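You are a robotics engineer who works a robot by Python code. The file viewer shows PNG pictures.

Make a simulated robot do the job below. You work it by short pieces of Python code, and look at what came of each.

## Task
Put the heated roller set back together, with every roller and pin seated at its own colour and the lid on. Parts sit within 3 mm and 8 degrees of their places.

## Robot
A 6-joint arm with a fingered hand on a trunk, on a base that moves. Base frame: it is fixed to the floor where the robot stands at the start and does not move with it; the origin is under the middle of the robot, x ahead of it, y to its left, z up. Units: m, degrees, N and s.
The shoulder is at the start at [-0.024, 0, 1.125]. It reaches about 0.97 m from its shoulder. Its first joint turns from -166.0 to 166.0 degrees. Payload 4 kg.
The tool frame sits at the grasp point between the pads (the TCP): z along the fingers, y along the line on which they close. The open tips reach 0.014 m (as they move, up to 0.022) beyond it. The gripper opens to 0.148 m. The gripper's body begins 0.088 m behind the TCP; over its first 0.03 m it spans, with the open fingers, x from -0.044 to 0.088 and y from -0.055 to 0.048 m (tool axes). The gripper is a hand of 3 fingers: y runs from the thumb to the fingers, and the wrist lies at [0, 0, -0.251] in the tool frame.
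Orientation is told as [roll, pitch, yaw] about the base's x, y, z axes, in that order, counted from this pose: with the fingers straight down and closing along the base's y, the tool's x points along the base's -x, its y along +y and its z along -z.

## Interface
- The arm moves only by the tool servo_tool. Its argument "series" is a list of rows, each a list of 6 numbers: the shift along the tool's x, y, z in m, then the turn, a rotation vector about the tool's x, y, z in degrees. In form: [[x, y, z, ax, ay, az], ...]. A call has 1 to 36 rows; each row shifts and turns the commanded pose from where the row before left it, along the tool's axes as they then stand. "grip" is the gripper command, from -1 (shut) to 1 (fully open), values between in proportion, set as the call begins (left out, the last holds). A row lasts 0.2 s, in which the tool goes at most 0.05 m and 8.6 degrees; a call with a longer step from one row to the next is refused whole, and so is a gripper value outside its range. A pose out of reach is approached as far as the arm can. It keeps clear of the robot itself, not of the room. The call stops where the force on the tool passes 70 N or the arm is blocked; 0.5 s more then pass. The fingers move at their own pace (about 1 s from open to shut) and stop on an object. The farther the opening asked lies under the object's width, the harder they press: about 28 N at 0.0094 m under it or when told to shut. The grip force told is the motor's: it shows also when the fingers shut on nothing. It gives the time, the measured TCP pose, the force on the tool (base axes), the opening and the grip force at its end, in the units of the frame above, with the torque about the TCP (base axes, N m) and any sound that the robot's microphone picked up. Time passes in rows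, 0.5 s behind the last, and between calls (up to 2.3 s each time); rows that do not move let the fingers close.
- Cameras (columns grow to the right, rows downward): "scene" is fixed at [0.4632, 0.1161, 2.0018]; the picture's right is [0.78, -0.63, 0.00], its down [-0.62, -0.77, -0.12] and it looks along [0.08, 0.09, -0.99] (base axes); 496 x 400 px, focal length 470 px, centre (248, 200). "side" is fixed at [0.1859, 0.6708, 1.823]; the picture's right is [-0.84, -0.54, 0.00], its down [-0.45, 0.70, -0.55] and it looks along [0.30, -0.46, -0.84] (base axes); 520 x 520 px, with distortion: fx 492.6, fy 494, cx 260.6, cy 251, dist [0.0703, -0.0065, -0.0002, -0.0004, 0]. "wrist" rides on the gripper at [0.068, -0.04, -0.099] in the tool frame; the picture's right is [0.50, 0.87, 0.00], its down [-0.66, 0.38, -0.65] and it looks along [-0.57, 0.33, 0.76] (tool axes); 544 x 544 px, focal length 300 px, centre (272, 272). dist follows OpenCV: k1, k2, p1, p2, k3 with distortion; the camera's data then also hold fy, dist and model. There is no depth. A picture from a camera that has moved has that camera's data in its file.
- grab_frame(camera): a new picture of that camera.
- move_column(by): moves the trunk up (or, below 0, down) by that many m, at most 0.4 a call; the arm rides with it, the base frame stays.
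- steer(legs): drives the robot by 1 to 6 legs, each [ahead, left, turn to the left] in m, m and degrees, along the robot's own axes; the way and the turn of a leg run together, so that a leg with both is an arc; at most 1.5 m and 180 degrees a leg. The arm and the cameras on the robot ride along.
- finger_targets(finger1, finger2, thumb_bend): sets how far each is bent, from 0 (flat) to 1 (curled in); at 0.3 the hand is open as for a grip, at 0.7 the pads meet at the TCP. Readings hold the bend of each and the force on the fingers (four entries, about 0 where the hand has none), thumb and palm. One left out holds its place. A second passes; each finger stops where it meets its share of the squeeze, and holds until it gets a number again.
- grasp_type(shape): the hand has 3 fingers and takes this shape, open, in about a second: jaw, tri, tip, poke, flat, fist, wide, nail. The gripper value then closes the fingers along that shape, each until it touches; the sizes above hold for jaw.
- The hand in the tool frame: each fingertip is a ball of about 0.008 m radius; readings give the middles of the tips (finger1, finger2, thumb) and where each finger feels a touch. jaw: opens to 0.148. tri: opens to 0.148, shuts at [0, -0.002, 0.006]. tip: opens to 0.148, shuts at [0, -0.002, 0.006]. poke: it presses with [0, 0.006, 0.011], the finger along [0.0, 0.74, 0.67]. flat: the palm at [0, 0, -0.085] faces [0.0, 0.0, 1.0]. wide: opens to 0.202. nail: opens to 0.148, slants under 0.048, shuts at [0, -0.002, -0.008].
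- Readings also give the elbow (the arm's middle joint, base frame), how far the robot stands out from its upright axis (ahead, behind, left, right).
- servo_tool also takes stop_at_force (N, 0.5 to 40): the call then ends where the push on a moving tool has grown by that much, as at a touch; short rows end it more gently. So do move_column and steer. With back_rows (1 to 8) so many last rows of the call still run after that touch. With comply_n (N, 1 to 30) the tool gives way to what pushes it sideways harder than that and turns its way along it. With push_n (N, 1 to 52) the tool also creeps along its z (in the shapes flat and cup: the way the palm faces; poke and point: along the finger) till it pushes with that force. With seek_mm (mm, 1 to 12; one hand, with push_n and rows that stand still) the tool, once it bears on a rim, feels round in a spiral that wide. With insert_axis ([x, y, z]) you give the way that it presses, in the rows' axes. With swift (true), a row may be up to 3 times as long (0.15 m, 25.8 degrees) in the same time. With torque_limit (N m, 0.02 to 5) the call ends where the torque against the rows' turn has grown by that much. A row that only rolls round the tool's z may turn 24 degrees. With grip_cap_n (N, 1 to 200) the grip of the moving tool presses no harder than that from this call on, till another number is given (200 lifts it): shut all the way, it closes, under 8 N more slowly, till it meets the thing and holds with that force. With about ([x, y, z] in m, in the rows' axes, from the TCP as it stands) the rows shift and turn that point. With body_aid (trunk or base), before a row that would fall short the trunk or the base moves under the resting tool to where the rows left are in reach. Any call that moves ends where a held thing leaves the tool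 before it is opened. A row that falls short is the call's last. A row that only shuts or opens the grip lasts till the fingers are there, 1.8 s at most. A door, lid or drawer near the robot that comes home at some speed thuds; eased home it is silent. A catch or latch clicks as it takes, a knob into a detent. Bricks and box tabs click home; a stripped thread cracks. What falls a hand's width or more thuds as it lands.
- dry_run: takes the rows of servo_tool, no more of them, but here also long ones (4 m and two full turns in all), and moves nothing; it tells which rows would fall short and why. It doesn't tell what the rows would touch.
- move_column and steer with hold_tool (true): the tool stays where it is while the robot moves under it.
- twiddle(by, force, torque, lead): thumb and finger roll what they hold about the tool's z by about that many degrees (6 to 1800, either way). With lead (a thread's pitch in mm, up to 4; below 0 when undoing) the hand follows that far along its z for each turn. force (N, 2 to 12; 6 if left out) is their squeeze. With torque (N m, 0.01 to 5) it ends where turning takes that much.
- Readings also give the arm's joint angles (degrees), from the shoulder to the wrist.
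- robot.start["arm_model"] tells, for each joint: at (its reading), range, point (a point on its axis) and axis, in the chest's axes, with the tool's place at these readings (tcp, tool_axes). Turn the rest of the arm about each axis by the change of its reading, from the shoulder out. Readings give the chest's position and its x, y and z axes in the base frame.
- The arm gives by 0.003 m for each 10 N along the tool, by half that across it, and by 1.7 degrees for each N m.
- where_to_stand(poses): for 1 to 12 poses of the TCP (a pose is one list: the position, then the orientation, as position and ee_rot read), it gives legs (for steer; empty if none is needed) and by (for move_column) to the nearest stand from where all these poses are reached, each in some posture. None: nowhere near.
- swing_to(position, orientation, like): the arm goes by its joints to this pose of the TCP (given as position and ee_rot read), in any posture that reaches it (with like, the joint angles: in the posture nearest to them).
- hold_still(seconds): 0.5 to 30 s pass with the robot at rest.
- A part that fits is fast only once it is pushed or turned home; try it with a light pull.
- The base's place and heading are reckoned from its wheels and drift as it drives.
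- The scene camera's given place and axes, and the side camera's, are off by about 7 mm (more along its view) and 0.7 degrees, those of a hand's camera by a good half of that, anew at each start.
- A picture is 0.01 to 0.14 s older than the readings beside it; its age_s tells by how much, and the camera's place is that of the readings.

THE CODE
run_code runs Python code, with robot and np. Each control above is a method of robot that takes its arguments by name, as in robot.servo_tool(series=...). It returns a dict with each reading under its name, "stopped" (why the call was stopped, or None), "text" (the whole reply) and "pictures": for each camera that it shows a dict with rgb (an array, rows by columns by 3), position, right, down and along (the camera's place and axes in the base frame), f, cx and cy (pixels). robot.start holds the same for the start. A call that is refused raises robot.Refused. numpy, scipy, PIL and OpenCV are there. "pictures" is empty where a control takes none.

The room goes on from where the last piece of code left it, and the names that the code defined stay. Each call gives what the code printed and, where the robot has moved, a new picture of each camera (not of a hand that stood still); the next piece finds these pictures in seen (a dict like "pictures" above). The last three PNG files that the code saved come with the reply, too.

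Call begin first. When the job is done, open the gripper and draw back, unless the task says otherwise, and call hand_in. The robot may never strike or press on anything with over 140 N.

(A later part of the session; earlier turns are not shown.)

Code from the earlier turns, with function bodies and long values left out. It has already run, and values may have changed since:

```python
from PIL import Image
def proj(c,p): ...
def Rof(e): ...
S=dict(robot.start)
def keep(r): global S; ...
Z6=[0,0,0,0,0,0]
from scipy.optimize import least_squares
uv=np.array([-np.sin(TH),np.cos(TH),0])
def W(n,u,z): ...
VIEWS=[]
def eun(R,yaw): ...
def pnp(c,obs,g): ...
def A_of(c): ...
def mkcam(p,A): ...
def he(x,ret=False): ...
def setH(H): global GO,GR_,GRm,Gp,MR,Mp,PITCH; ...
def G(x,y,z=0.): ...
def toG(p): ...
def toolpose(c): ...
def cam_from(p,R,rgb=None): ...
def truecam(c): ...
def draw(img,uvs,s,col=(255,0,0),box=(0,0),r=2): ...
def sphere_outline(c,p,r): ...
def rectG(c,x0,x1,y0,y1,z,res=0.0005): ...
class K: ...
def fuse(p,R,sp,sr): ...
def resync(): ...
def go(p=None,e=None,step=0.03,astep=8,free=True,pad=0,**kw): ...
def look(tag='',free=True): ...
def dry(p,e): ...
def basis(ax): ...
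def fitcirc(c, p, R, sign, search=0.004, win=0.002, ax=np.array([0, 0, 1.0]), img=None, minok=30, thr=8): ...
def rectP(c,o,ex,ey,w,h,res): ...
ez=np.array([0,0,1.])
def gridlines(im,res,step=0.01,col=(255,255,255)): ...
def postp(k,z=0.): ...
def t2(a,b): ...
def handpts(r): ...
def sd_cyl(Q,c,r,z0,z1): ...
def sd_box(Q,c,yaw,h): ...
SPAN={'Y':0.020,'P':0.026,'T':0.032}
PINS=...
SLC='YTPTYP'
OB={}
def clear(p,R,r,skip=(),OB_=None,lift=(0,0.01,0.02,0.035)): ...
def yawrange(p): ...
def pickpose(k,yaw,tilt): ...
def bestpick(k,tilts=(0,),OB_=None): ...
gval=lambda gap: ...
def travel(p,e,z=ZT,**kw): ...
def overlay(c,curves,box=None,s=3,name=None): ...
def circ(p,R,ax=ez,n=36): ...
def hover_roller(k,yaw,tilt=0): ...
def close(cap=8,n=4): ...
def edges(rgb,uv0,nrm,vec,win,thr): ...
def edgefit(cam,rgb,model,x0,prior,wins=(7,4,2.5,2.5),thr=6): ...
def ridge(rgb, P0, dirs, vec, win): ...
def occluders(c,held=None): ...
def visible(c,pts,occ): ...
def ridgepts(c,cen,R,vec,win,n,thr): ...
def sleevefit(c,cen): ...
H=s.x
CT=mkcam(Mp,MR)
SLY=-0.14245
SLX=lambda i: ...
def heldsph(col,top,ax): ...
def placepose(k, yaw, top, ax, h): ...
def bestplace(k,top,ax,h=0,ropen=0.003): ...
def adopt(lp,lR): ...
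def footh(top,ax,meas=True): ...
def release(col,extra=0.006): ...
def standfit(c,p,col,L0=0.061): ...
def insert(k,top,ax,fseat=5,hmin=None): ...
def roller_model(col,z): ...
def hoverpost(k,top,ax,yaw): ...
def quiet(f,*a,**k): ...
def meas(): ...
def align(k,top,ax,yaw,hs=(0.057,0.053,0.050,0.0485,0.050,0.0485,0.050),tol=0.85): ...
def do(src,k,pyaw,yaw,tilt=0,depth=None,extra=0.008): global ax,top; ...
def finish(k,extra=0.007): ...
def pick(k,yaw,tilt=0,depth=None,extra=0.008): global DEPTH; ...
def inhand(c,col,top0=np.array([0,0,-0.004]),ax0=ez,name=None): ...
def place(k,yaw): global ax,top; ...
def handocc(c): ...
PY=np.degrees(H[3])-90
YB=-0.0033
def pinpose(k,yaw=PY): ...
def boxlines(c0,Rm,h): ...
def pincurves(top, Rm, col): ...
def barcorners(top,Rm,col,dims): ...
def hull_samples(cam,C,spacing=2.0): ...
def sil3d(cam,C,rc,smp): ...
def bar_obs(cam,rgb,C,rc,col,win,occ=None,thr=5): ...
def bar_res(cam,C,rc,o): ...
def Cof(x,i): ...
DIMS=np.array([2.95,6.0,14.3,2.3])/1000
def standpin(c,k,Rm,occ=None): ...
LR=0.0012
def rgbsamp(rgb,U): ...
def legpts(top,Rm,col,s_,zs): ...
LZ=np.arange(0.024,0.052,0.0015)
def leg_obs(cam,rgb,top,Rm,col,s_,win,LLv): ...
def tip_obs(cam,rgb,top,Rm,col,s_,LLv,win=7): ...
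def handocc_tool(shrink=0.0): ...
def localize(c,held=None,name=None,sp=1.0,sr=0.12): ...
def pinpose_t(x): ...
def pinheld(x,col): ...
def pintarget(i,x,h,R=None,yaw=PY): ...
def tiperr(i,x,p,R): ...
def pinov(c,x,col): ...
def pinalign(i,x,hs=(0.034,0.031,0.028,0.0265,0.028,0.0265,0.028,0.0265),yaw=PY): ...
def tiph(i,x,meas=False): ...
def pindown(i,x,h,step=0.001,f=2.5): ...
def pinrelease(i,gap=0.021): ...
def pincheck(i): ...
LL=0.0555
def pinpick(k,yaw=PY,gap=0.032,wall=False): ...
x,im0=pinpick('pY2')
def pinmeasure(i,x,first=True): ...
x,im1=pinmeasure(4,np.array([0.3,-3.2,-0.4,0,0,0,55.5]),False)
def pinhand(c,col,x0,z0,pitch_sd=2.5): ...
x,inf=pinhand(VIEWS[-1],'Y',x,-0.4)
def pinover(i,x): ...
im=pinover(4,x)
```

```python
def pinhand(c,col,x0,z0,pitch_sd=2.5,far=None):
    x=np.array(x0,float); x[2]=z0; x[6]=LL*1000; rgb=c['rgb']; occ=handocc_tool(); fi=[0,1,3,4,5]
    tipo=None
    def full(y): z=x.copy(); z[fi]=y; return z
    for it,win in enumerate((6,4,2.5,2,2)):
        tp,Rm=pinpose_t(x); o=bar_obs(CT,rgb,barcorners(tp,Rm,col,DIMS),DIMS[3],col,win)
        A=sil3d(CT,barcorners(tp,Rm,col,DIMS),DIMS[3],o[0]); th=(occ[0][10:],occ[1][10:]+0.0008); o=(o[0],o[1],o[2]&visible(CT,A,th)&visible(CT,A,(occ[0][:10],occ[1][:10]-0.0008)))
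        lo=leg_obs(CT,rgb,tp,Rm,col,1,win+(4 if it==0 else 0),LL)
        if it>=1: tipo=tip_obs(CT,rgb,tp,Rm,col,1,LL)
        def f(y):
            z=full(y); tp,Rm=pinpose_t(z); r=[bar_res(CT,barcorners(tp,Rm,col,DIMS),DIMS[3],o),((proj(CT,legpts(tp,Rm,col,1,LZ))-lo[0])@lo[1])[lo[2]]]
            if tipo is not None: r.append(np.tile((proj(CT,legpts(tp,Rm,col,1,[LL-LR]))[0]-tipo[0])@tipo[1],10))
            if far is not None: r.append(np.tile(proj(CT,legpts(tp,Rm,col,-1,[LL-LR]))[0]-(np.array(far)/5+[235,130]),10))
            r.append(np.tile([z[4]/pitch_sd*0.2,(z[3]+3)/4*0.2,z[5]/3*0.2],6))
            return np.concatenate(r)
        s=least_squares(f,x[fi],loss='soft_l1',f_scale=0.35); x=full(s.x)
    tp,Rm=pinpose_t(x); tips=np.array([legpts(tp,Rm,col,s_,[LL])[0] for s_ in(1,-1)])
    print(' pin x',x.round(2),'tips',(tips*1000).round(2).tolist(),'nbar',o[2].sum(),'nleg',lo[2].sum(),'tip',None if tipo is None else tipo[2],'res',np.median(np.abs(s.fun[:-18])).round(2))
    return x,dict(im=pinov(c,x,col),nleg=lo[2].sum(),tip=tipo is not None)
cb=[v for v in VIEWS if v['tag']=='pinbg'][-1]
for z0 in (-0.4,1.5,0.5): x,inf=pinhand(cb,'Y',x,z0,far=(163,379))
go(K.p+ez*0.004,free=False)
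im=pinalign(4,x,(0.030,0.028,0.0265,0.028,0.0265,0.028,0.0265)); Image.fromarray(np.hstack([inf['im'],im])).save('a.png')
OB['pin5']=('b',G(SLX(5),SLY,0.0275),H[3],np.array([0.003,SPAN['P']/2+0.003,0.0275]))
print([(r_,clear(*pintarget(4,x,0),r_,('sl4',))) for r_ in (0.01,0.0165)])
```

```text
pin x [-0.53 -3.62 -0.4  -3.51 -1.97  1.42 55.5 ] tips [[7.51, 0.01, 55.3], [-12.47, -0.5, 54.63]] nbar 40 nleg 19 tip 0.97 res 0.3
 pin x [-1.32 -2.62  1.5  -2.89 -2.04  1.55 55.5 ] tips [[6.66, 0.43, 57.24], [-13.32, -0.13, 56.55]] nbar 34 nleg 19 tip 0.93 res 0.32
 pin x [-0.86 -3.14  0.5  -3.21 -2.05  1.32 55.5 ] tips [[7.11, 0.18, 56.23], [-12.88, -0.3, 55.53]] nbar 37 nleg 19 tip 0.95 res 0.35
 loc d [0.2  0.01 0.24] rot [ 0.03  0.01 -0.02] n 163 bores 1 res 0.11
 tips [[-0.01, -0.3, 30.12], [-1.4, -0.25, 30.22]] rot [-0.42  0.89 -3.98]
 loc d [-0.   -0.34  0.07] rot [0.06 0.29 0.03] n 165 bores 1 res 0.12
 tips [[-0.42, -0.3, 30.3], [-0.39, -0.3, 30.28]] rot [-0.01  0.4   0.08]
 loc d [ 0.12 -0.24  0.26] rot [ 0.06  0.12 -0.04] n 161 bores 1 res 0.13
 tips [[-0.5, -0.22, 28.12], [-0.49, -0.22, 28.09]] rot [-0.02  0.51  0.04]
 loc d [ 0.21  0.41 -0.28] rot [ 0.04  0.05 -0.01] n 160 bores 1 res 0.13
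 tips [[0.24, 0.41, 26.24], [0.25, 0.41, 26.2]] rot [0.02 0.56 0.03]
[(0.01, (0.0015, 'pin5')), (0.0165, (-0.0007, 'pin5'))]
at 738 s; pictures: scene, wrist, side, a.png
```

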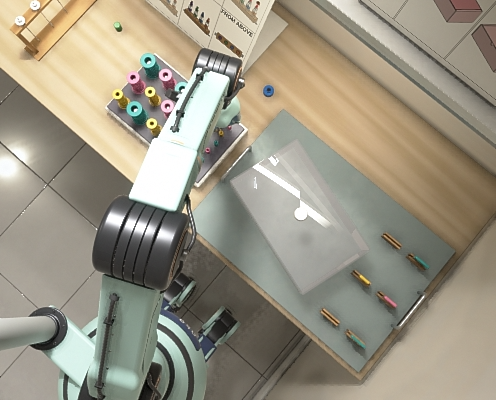

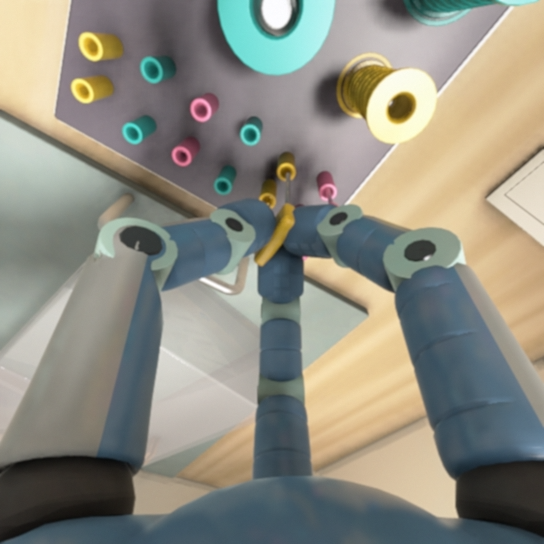

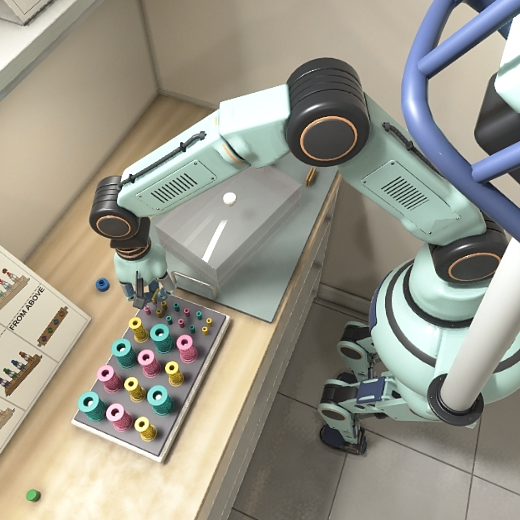

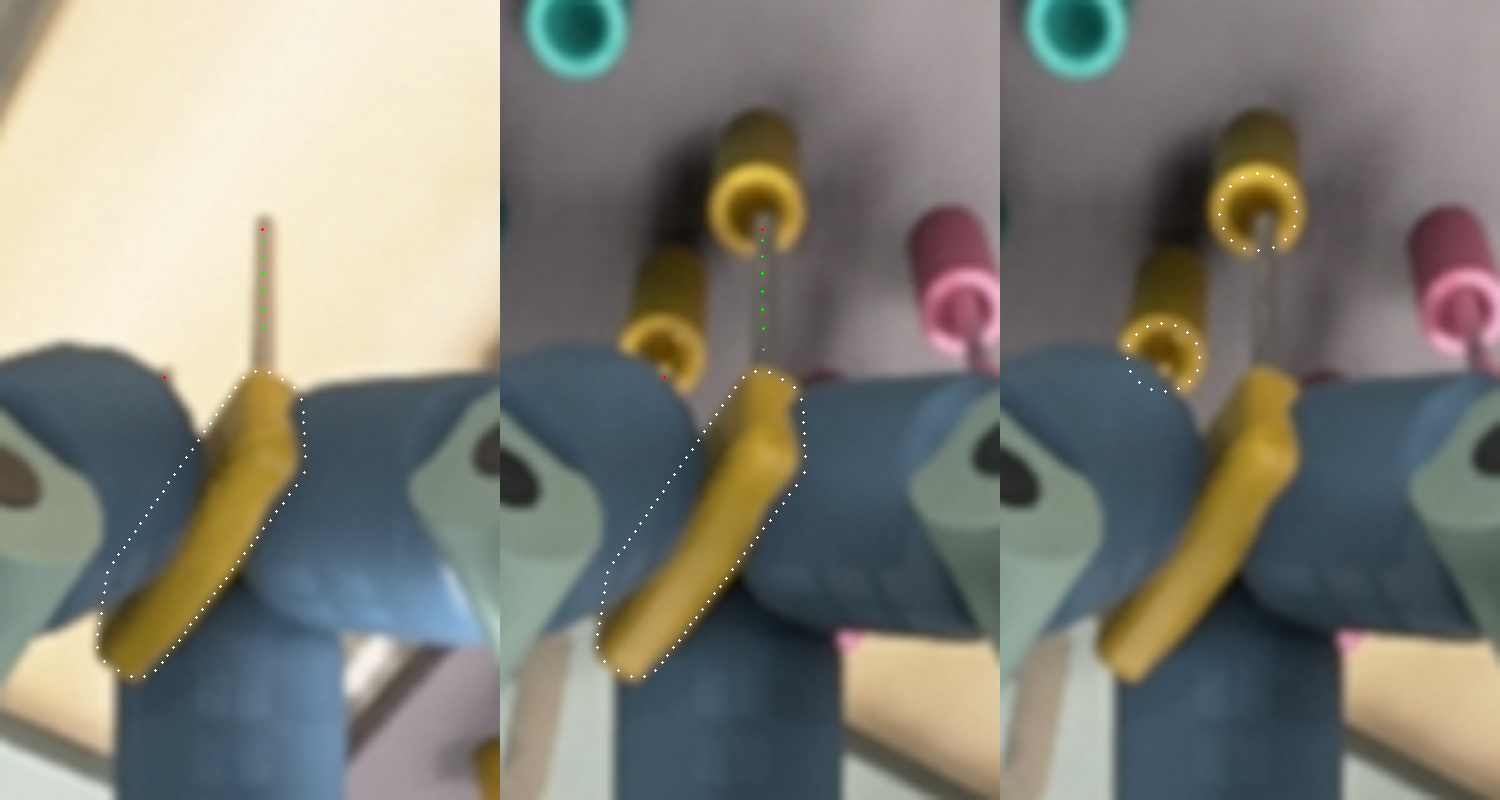

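```python
def pininsert(i,x):
    col=SLC[i]; r=pindown(i,x,0.014); assert not r['stopped']
    c=look('in',free=False); lp,lR,n=localize(c,pinheld(x,col)); e=tiperr(i,x,lp,lR); print(e.round(2).tolist()); t=[pinov(c,x,col)]
    K.p=K.p+0.5*(lp-K.p); d=-tiperr(i,x,K.p,lR).mean(0)/1000; d[2]=-0.002; go(K.p+GR_@d,free=False)
    r=pindown(i,x,0.002,0.0015,3); assert not r['stopped']
    for it in range(8):
        r=go(K.p-ez*0.001,step=0.001,free=False,pad=2); print(' ',round(tiph(i,x),1),round(tiph(i,x,True),1),r['mean force'],r['finger forces'])
        if r['mean force'][2]>1.2: break
    c=look('in',free=False); lp,lR,n=localize(c,pinheld(x,col)); print(tiperr(i,x,lp,lR).round(2).tolist()); t.append(pinov(c,x,col))
    return np.hstack(t)
im=pininsert(4,x); Image.fromarray(im).save('a.png')
```

```text
h 14.8 F [0.01, -0.24, 0.14] [5.6, 4.6, 0.0, 0.0, 9.9, 0.1]
 loc d [ 1.24  0.47 -0.39] rot [-0.    0.02 -0.  ] n 146 bores 1 res 0.13
[[1.36, 0.43, 13.63], [1.37, 0.43, 13.59]]
 h 1.8 F [-0.34, -0.66, -0.21] [5.7, 4.8, 0.1, 0.0, 9.9, 0.0]
  1.0 1.8 [0.29, -0.28, 0.01] [5.7, 4.7, 0.1, 0.0, 10.0, 0.0]
  0.0 0.8 [-0.46, 0.09, 0.25] [5.7, 4.7, 0.1, 0.0, 10.0, 0.0]
  -1.0 -1.5 [0.51, -0.51, 0.06] [5.7, 4.9, 0.0, 0.0, 10.1, 0.0]
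  -2.0 -2.6 [0.51, -0.31, 1.65] [6.2, 5.0, 0.0, 0.0, 10.2, 0.0]
 loc d [-0.29  0.31  0.26] rot [-0.03  0.02 -0.03] n 127 bores 1 res 0.14
[[-0.23, 0.34, -1.72], [-0.24, 0.34, -1.75]]
at 749 s; pictures: scene, wrist, side, a.png
```

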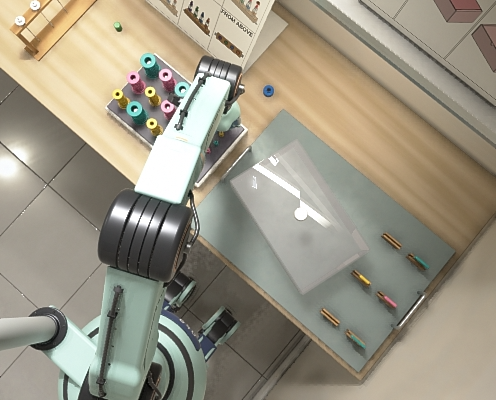

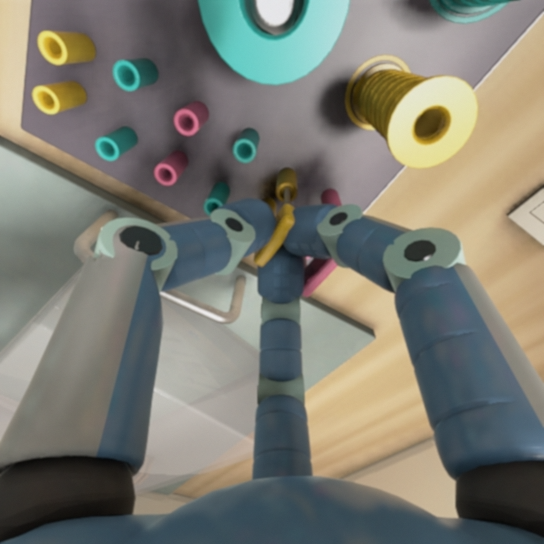

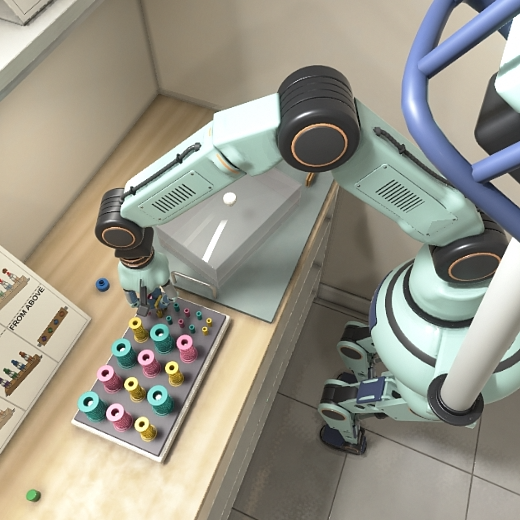

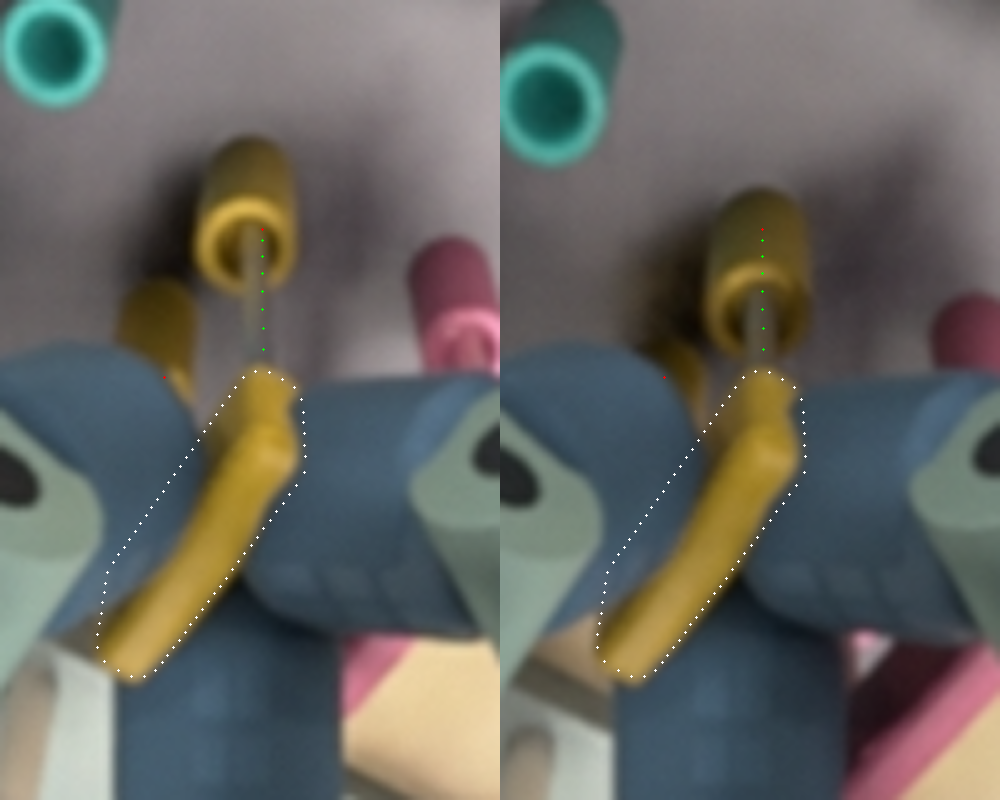

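```python
def pinrelease(i,gap=0.017):
    r=keep(robot.servo_tool(series=[Z6]*3,grip=gval(gap))); print(' released',r['finger_gap'],r['wrist_force'],r['finger forces'])
    r=go(K.p+ez*0.03,step=0.005,free=False,stop_at_force=4); K.P=1.0; K.fresh=True; fuse(np.array(S['position']),Rof(S['ee_rot']),0.6,0.08)
    OB['pin%d'%i]=('b',G(SLX(i),SLY,0.0275),H[3],np.array([0.003,SPAN[SLC[i]]/2+0.003,0.0275]))
def pinsview(done,box=(150,90,400,280),s=4):
    c=look('pincheck'); lp,lR,n=localize(c); cc=cam_from(lp,lR,c['rgb']); cur_=[]
    for i in done:
        Cn=barcorners(G(SLX(i),SLY,0.0545),Rof([0,0,PY]),SLC[i],DIMS); cur_.append((sil3d(cc,Cn,DIMS[3],hull_samples(cc,Cn)),(255,255,255)))
    return overlay(cc,cur_,box,s)
go(K.p+ez*0.0005,free=False); pinrelease(4)
go(K.p+ez*0.02,[0,0,PY]); go(G(0.05,-0.165,0.105),PY); Image.fromarray(pinsview([4,5])).save('a.png')
```

```text
released 0.0174 [0.4, 0.2, -0.7] [0.0, 0.0, 0.0, 0.0, 0.1, 0.0]
 loc d [ 0.8  -0.43  0.31] rot [ 0.   -0.06  0.02] n 99 bores 0 res 0.16
at 754 s; pictures: scene, wrist, side, a.png
```

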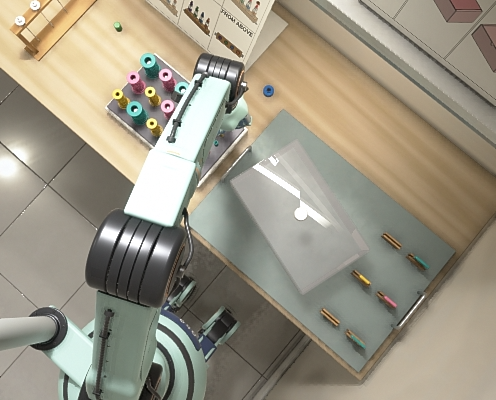

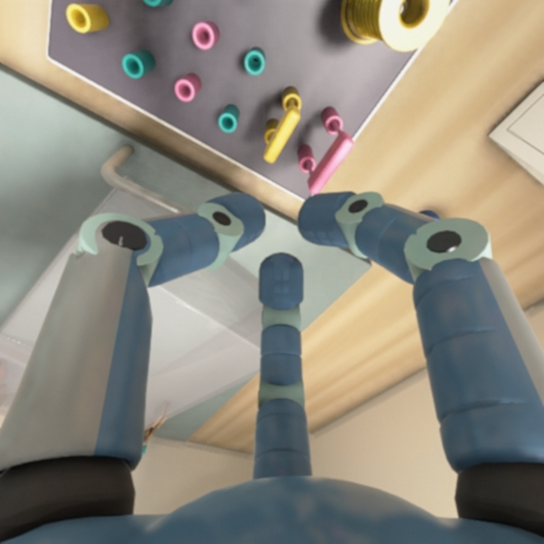

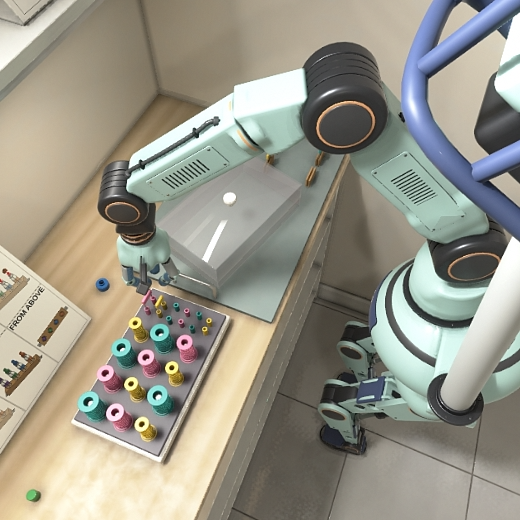

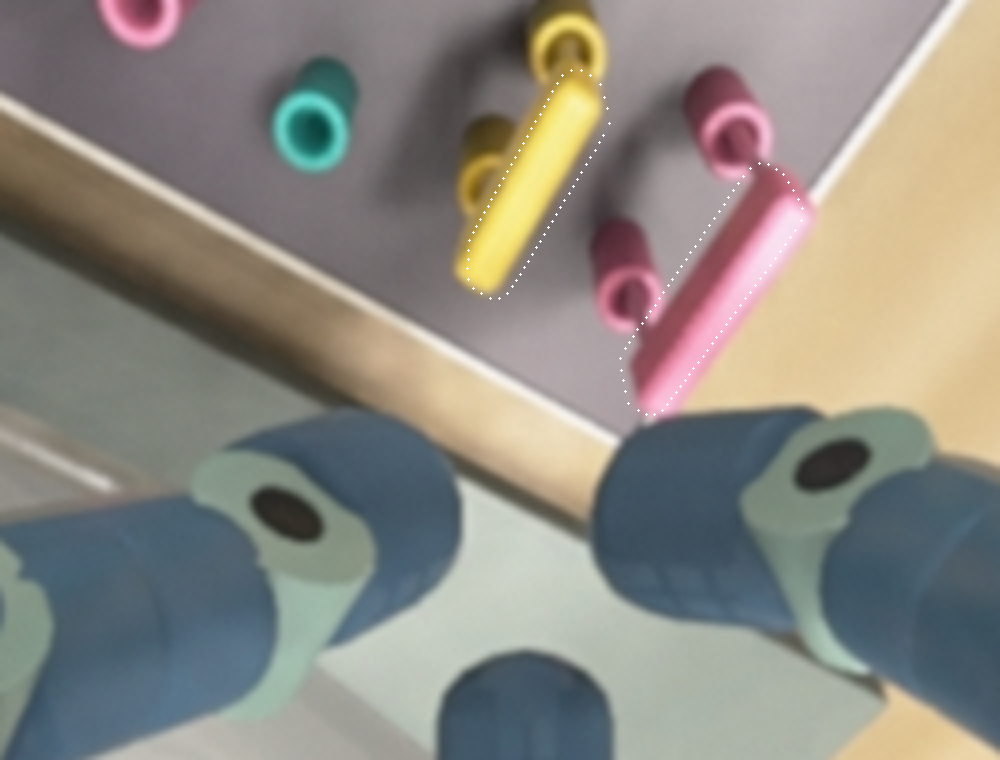

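```python
x,im0=pinpick('pT2',wall=True); x,im1=pinmeasure(3,x); Image.fromarray(np.hstack([im0,im1,overlay(VIEWS[-1],[],(235,130,335,290),5)])).save('a.png')
```

```text
pick pT2 (0.012, 'wall')
 pin pT2 [ -0.78  -0.7  -14.2    0.17  -0.22] n 83 / 84 res 0.18
 pin pT2 [-0.28 -0.16 -2.69  0.07  0.5 ] n 95 / 95 res 0.13
 tool [-0.4 -4.1 -0.3]
 gap 0.0073 [7.0, 5.9, 0.0, 0.1, 7.4, 0.0] [-0.12, -0.01, 0.16] [[0.0046, 0.005, 0.0048], [-0.0076, 0.005, 0.0055], [0.0001, -0.0127, 0.0065]]
 pin x [-1.58 -4.71 -0.29 -4.27  0.66 -0.08 55.5 ] tips [[15.07, -0.61, 54.87], [-16.93, -0.55, 55.24]] nbar 68 nleg 19 tip 0.94 res 0.32
 pin x [-1.58 -4.71 -0.29 -4.27  0.66 -0.08 55.5 ] tips [[15.07, -0.61, 54.87], [-16.93, -0.56, 55.24]] nbar 68 nleg 19 tip 0.94 res 0.32
at 780 s; pictures: scene, wrist, side, a.png
```

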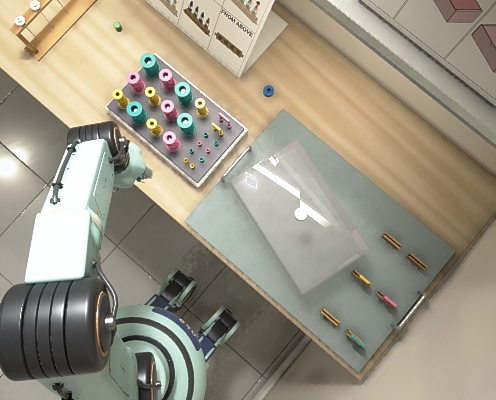

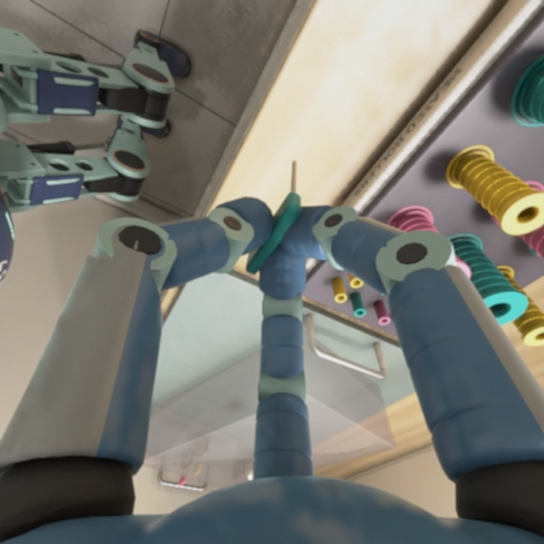

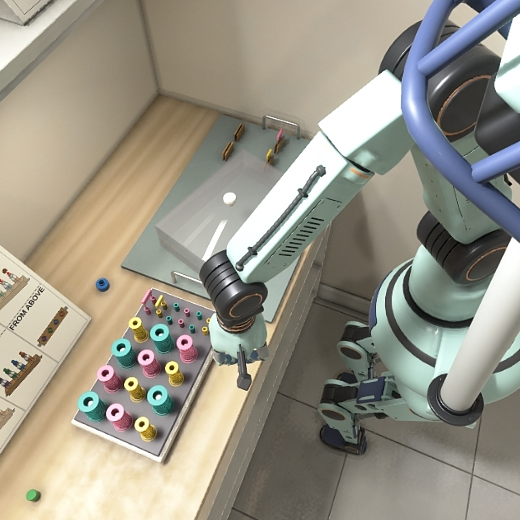

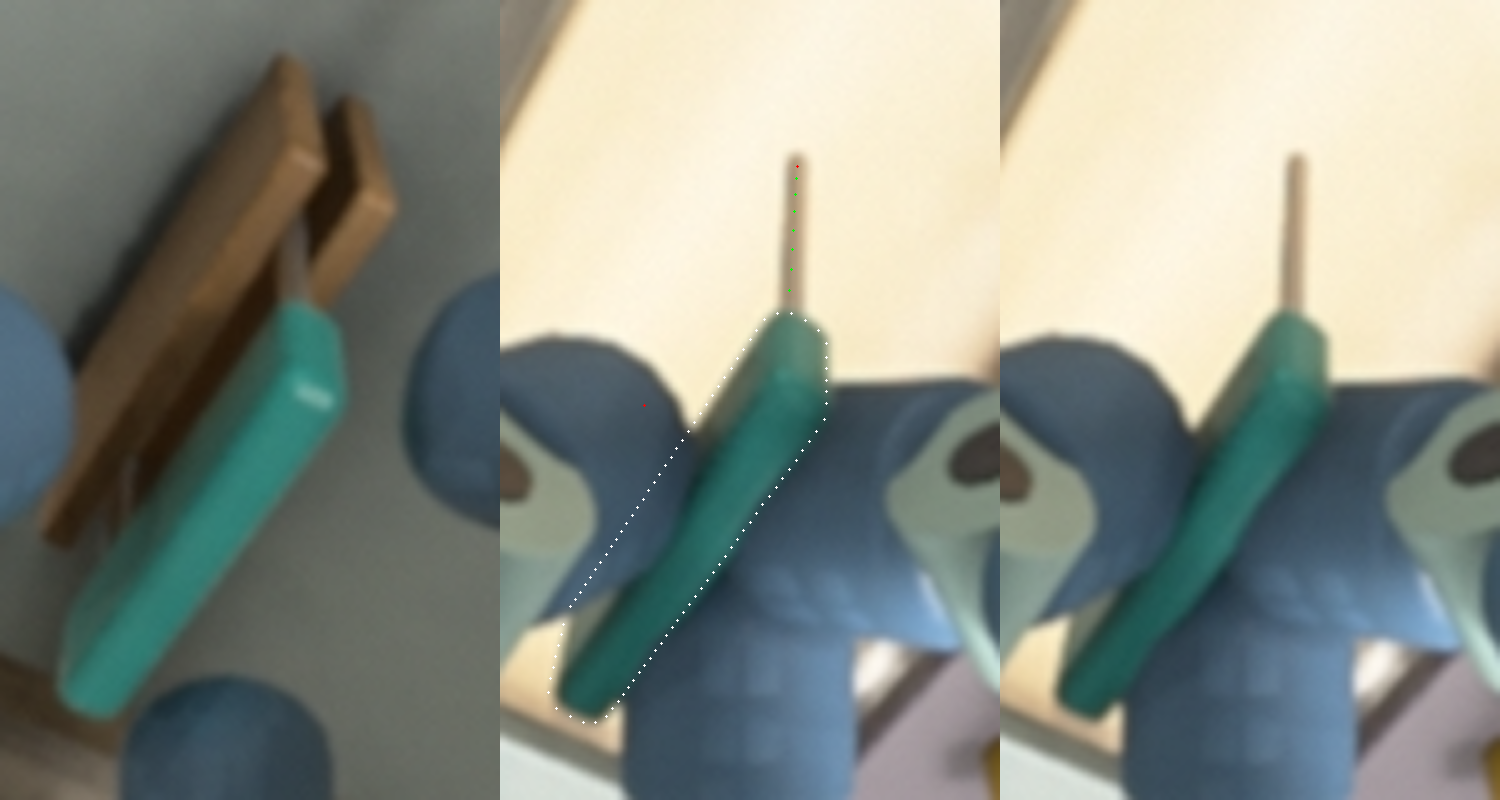

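```python
cb=VIEWS[-1]
def pinjoint(cb,cs,col,x0,zs=0.5,far=None):
    # leg and tip from the plain-background picture cb, bar outline from the pictures cs
    x=np.array(x0,float); z0=x[2]; occ=handocc_tool(); tp,Rm=pinpose_t(x)
    lo=leg_obs(CT,cb['rgb'],tp,Rm,col,1,2,LL); tipo=tip_obs(CT,cb['rgb'],tp,Rm,col,1,LL)
    for win in (3,2.5,2):
        tp,Rm=pinpose_t(x); Cn=barcorners(tp,Rm,col,DIMS); O=[]
        for c in cs:
            o=bar_obs(CT,c['rgb'],Cn,DIMS[3],col,win); A=sil3d(CT,Cn,DIMS[3],o[0]); loc=(A-tp)@Rm
            O.append((o[0],o[1],o[2]&visible(CT,A,(occ[0][10:],occ[1][10:]+0.001))&(np.abs(loc[:,0])>0.0125)))
        def f(y):
            tp,Rm=pinpose_t(y); Cn=barcorners(tp,Rm,col,DIMS)
            r=[bar_res(CT,Cn,DIMS[3],o) for o in O]+[((proj(CT,legpts(tp,Rm,col,1,LZ))-lo[0])@lo[1])[lo[2]],np.tile((proj(CT,legpts(tp,Rm,col,1,[LL-LR]))[0]-tipo[0])@tipo[1],10)]
            if far is not None: r.append(np.tile(proj(CT,legpts(tp,Rm,col,-1,[LL-LR]))[0]-(np.array(far)/5+[235,130]),6))
            return np.concatenate(r+[np.tile((y[2]-z0)/zs*0.1,40)])
        s=least_squares(f,x[:6],loss='soft_l1',f_scale=0.35); x[:6]=s.x
    tp,Rm=pinpose_t(x); print(' joint',x.round(2),'tips',(np.array([legpts(tp,Rm,col,s_,[LL])[0] for s_ in(1,-1)])*1000).round(2).tolist(),'n',[o[2].sum() for o in O],'res',np.median(np.abs(s.fun[:-40])).round(2))
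    return x
p,R=pintarget(3,x,0.046); r=travel(p,eun(R,PY),z=1.015); r=go(p,step=0.012); c=look('pin')
x1=pinjoint(cb,[cb],'T',x); x2=pinjoint(cb,[c],'T',x); x3=pinjoint(cb,[c],'T',x,zs=3)
Image.fromarray(np.hstack([pinov(c,x_,'T') for x_ in (x,x2,x3)])).save('a.png')
```

```text
joint [-2.08 -4.14  0.96 -4.16  0.76 -0.72 55.5 ] tips [[14.69, -0.33, 56.1], [-17.31, 0.09, 56.52]] n [np.int64(35)] res 0.16
 joint [-0.91 -4.4   0.97 -4.36 -0.65 -0.61 55.5 ] tips [[14.48, -0.35, 56.5], [-17.52, -0.02, 56.12]] n [np.int64(32)] res 0.15
 joint [-2.11 -3.63  3.49 -4.02 -0.15 -0.08 55.5 ] tips [[13.75, 0.23, 58.89], [-18.25, 0.28, 58.81]] n [np.int64(31)] res 0.13
at 784 s; pictures: scene, wrist, side, a.png
```

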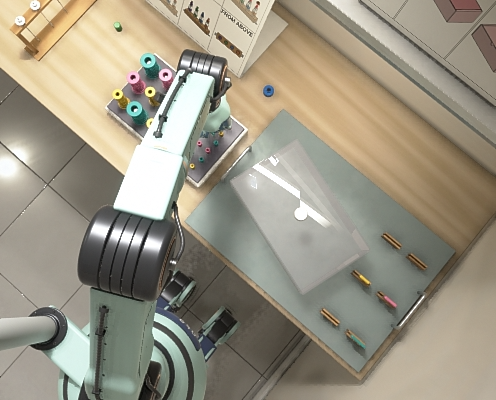

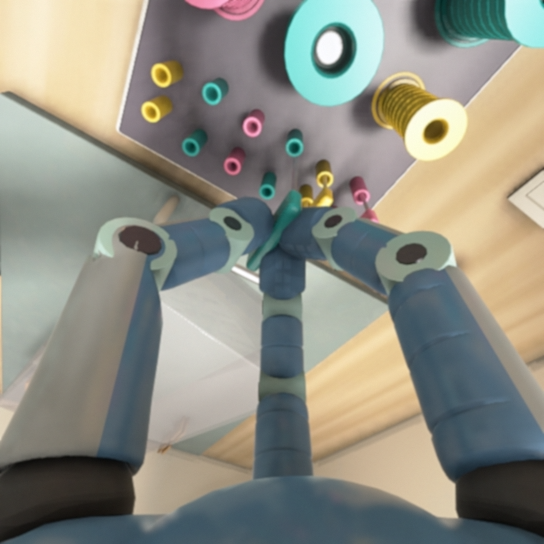

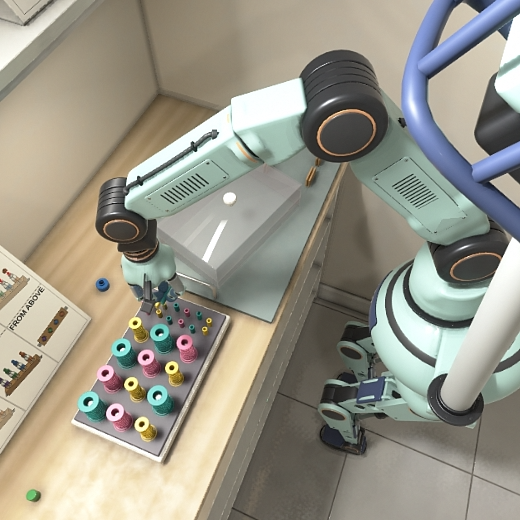

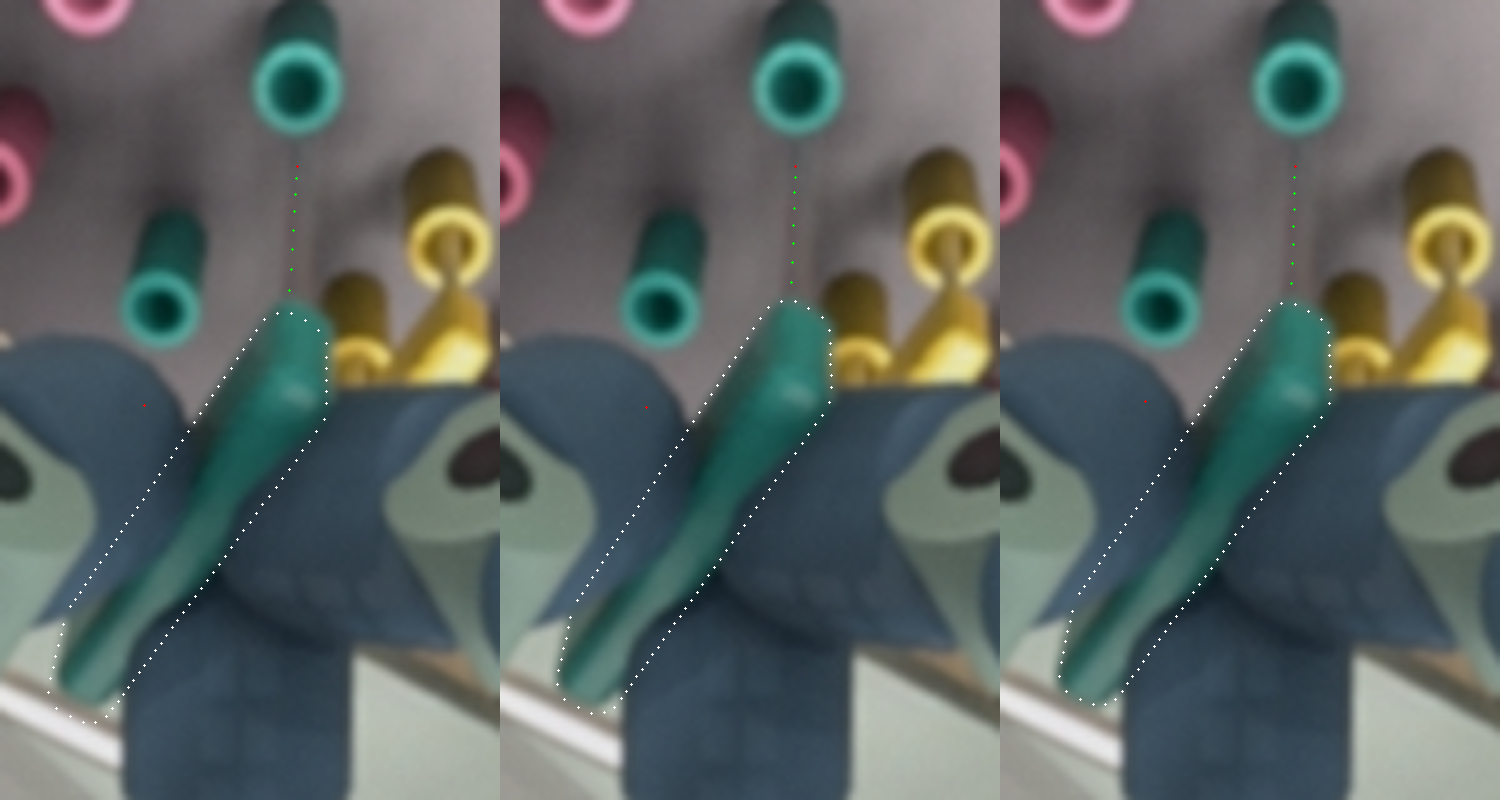

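```python
cn=look('pin')
def bartrans(c,col,x0):
    x=np.array(x0,float); occ=handocc_tool()
    for win in (4,3,2.5,2):
        tp,Rm=pinpose_t(x); Cn=barcorners(tp,Rm,col,DIMS); o=bar_obs(CT,c['rgb'],Cn,DIMS[3],col,win); A=sil3d(CT,Cn,DIMS[3],o[0]); loc=(A-tp)@Rm
        o=(o[0],o[1],o[2]&visible(CT,A,(occ[0][10:],occ[1][10:]+0.001))&(np.abs(loc[:,0])>0.0125))
        s=least_squares(lambda y:bar_res(CT,barcorners(y/1000,Rm,col,DIMS),DIMS[3],o),x[:3],loss='soft_l1',f_scale=0.35); x[:3]=s.x
    print(' trans',x.round(2),np.median(np.abs(s.fun)).round(2)); return x
xa=bartrans(cb,'T',x1); xb=bartrans(c,'T',x1); xc=bartrans(cn,'T',x1)
def enh(c_,box=(235,130,335,290),s=5):
    im=overlay(c_,[],box,s).astype(float); return np.clip((im-np.array([112,102,106]))*3.5+128,0,255).astype(np.uint8)
Image.fromarray(np.hstack([pinov(cn,xc,'T'),enh(c),enh(cn)])).save('a.png'); print(S['fingertips'],S['touch'],S['finger forces'])
```

```text
trans [-3.18 -3.32  3.27 -4.16  0.76 -0.72 55.5 ] 0.23
 trans [-2.09 -3.56  3.31 -4.16  0.76 -0.72 55.5 ] 0.3
 trans [-2.01 -3.61  3.15 -4.16  0.76 -0.72 55.5 ] 0.27
[[0.0052, 0.0039, 0.0048], [-0.0066, 0.0048, 0.0038], [0.0001, -0.0127, 0.0065]] [None, None, [-0.0004, -0.0074, 0.0058]] [0.0, 0.1, 0.0, 0.1, 7.2, 0.0]
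at 784 s; pictures: a.png
```

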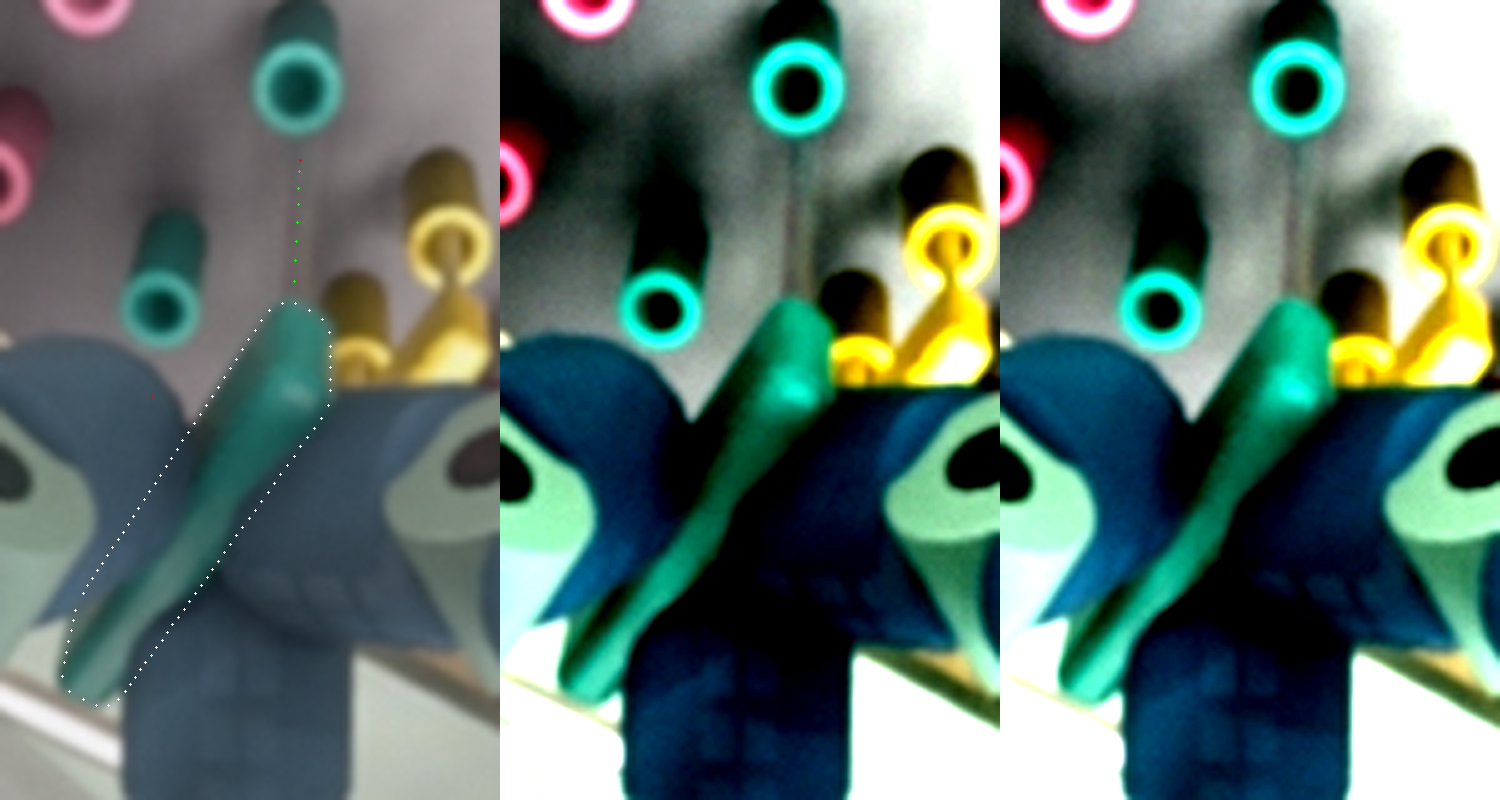

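```python
def pinmanual(c,col,x0,z,near,legpt,far=None):
    x=np.array(x0,float); x[2]=z; occ=handocc_tool(); fi=[0,1,3,4,5]; px=lambda q:np.array(q)/5+[235,130]
    def full(y): w=x.copy(); w[fi]=y; return w
    for win in (4,3,2.5,2):
        tp,Rm=pinpose_t(x); Cn=barcorners(tp,Rm,col,DIMS); o=bar_obs(CT,c['rgb'],Cn,DIMS[3],col,win); A=sil3d(CT,Cn,DIMS[3],o[0]); loc=(A-tp)@Rm
        o=(o[0],o[1],o[2]&visible(CT,A,(occ[0][10:],occ[1][10:]+0.001))&(np.abs(loc[:,0])>0.0125))
        def f(y):
            tp,Rm=pinpose_t(full(y)); u=proj(CT,legpts(tp,Rm,col,1,[0.02,LL-LR])); d=(u[1]-u[0])/np.linalg.norm(u[1]-u[0])
            r=[bar_res(CT,barcorners(tp,Rm,col,DIMS),DIMS[3],o),np.tile(u[1]-px(near),10),np.tile((px(legpt)-u[0])@[d[1],-d[0]],8),np.tile([y[3]*0.1,y[4]*0.07],6)]
            if far is not None: r.append(np.tile(proj(CT,legpts(tp,Rm,col,-1,[LL-LR]))[0]-px(far),6))
            return np.concatenate(r)
        s=least_squares(f,x[fi],loss='soft_l1',f_scale=0.8); x=full(s.x)
    tp,Rm=pinpose_t(x); print(' manual',x.round(2),'tips',(np.array([legpts(tp,Rm,col,s_,[LL])[0] for s_ in(1,-1)])*1000).round(2).tolist())
    return x
x=pinmanual(cn,'T',xc,1.8,(299,156),(297,285))
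im=pinalign(3,x,(0.040,0.034,0.029,0.028,0.029,0.028,0.029,0.028)); Image.fromarray(im).save('a.png'); print(S['finger forces'])
print([(r_,clear(*pintarget(3,x,0),r_,('sl3',))) for r_ in (0.01,0.0165)])
```

```text
manual [-1.3  -4.02  1.8  -3.87  0.81 -0.48 55.5 ] tips [[15.5, -0.43, 56.95], [-16.49, -0.15, 57.39]]
 loc d [ 0.79  0.   -0.25] rot [ 0.08 -0.    0.07] n 155 bores 2 res 0.13
 tips [[0.28, 0.72, 43.79], [0.6, 0.72, 43.68]] rot [0.12 0.42 0.58]
 loc d [ 0.07 -0.59  0.6 ] rot [ 0.01  0.03 -0.11] n 156 bores 2 res 0.09
 tips [[-0.07, -0.44, 40.76], [-0.19, -0.44, 40.78]] rot [-0.04  0.06 -0.21]
 loc d [-0.12  0.51 -0.01] rot [ 0.02 -0.02 -0.01] n 146 bores 2 res 0.1
 tips [[-0.01, 0.68, 33.97], [-0.16, 0.68, 34.04]] rot [-0.12 -0.   -0.25]
 loc d [ 0.23 -0.25  0.16] rot [ 0.02  0.   -0.01] n 142 bores 2 res 0.12
 tips [[0.02, -0.2, 29.01], [-0.13, -0.2, 29.1]] rot [-0.16  0.02 -0.27]
[0.0, 0.0, 0.0, 0.0, 7.1, 0.0]
[(0.01, (0.002, 'pin4')), (0.0165, (0.0005, 'pin4'))]
at 787 s; pictures: scene, wrist, side, a.png
```

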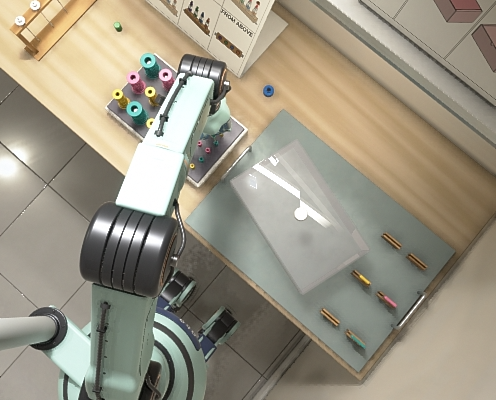

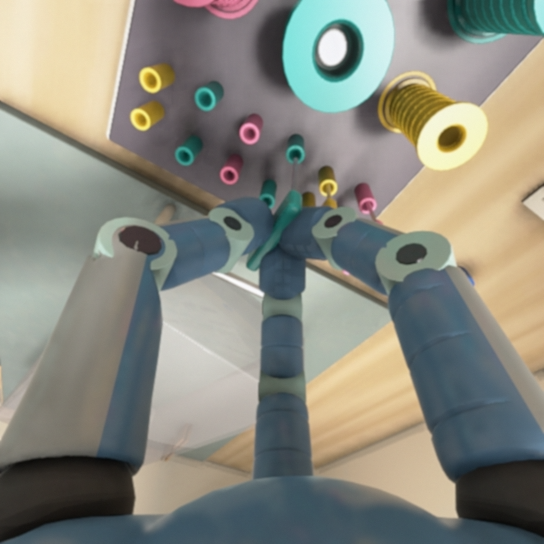

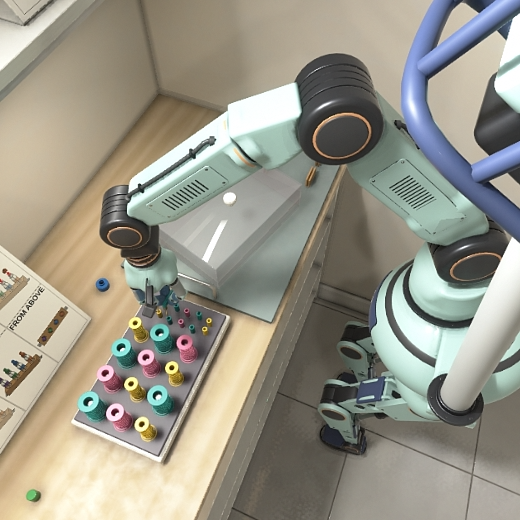

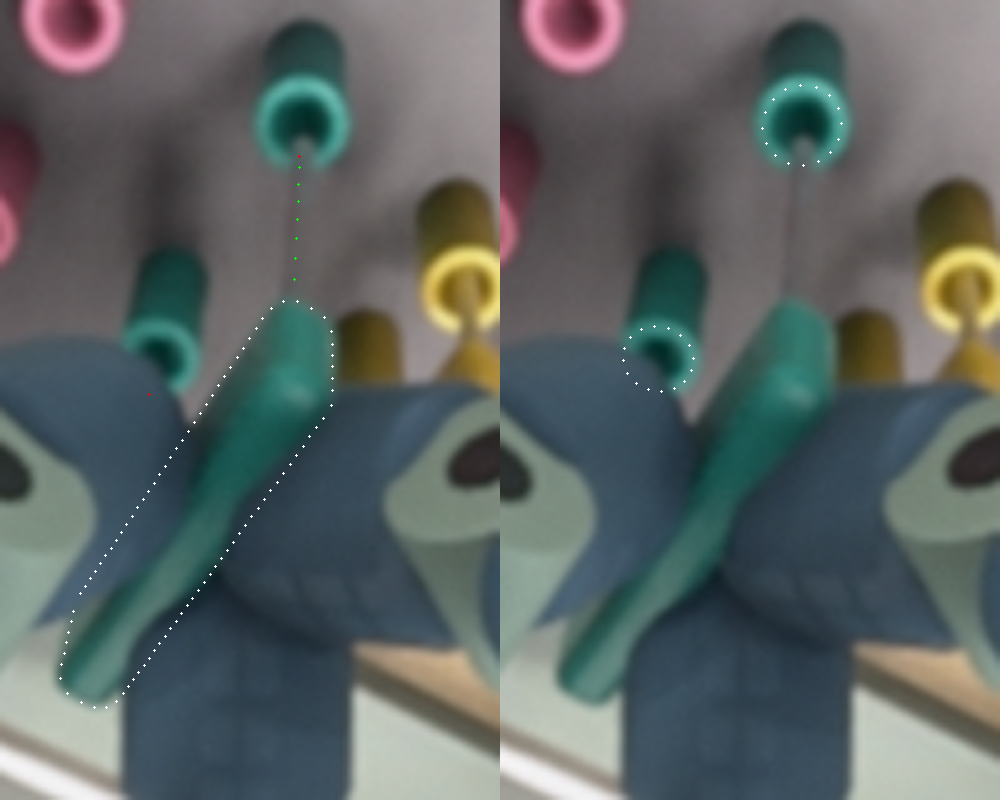

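```python
x=pinmanual(VIEWS[-1],'T',x,2.0,(305,149),(297,285))
im0=pinalign(3,x,(0.029,0.028,0.027,0.028,0.027,0.028,0.027))
im=pininsert(3,x); Image.fromarray(np.hstack([im0[:,:500],im])).save('a.png')
```

```text
manual [-1.52 -4.12  2.   -3.99  2.05 -0.29 55.5 ] tips [[16.46, -0.37, 56.76], [-15.52, -0.17, 57.9]]
 loc d [ 0.14 -0.16  0.1 ] rot [0.01 0.   0.  ] n 141 bores 2 res 0.12
 tips [[0.1, 0.76, 29.18], [-0.18, 0.77, 28.57]] rot [ 1.09  0.12 -0.5 ]
 loc d [0.89 0.24 0.03] rot [ 0.19 -0.02  0.01] n 143 bores 2 res 0.11
 tips [[1.03, 0.66, 28.95], [1.04, 0.67, 28.79]] rot [0.28 0.04 0.03]
 loc d [-0.07 -0.15 -0.16] rot [ 0.06 -0.01 -0.01] n 142 bores 2 res 0.11
 tips [[-0.09, -0.08, 27.93], [-0.07, -0.08, 27.75]] rot [0.34 0.03 0.03]
 h 13.2 F [0.32, 0.15, 0.49] [0.0, 0.1, 0.0, 0.0, 7.2, 0.0]
 loc d [-0.24 -0.55 -0.06] rot [ 0.02 -0.   -0.01] n 129 bores 2 res 0.11
[[-0.37, -0.49, 14.03], [-0.36, -0.49, 13.83]]
 h 2.4 F [-0.01, 0.32, -0.21] [0.0, 0.0, 0.0, 0.0, 7.2, 0.1]
  1.0 -0.0 [0.21, -0.13, -0.03] [0.0, 0.0, 0.0, 0.0, 7.2, 0.0]
  -0.0 -1.4 [0.06, -0.09, 0.59] [0.0, 0.0, 0.0, 0.0, 7.2, 0.1]
  -1.0 -1.5 [0.11, 0.19, 0.61] [0.0, 0.0, 0.1, 0.0, 7.3, 0.0]
  -2.0 -1.7 [0.17, 0.34, 2.23] [0.1, 0.0, 0.0, 0.1, 7.5, 0.1]
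 loc d [-0.17 -0.81  1.23] rot [ 0.01 -0.   -0.01] n 113 bores 2 res 0.14
[[-0.32, -0.79, -0.68], [-0.32, -0.79, -0.86]]
at 798 s; pictures: scene, wrist, side, a.png
```

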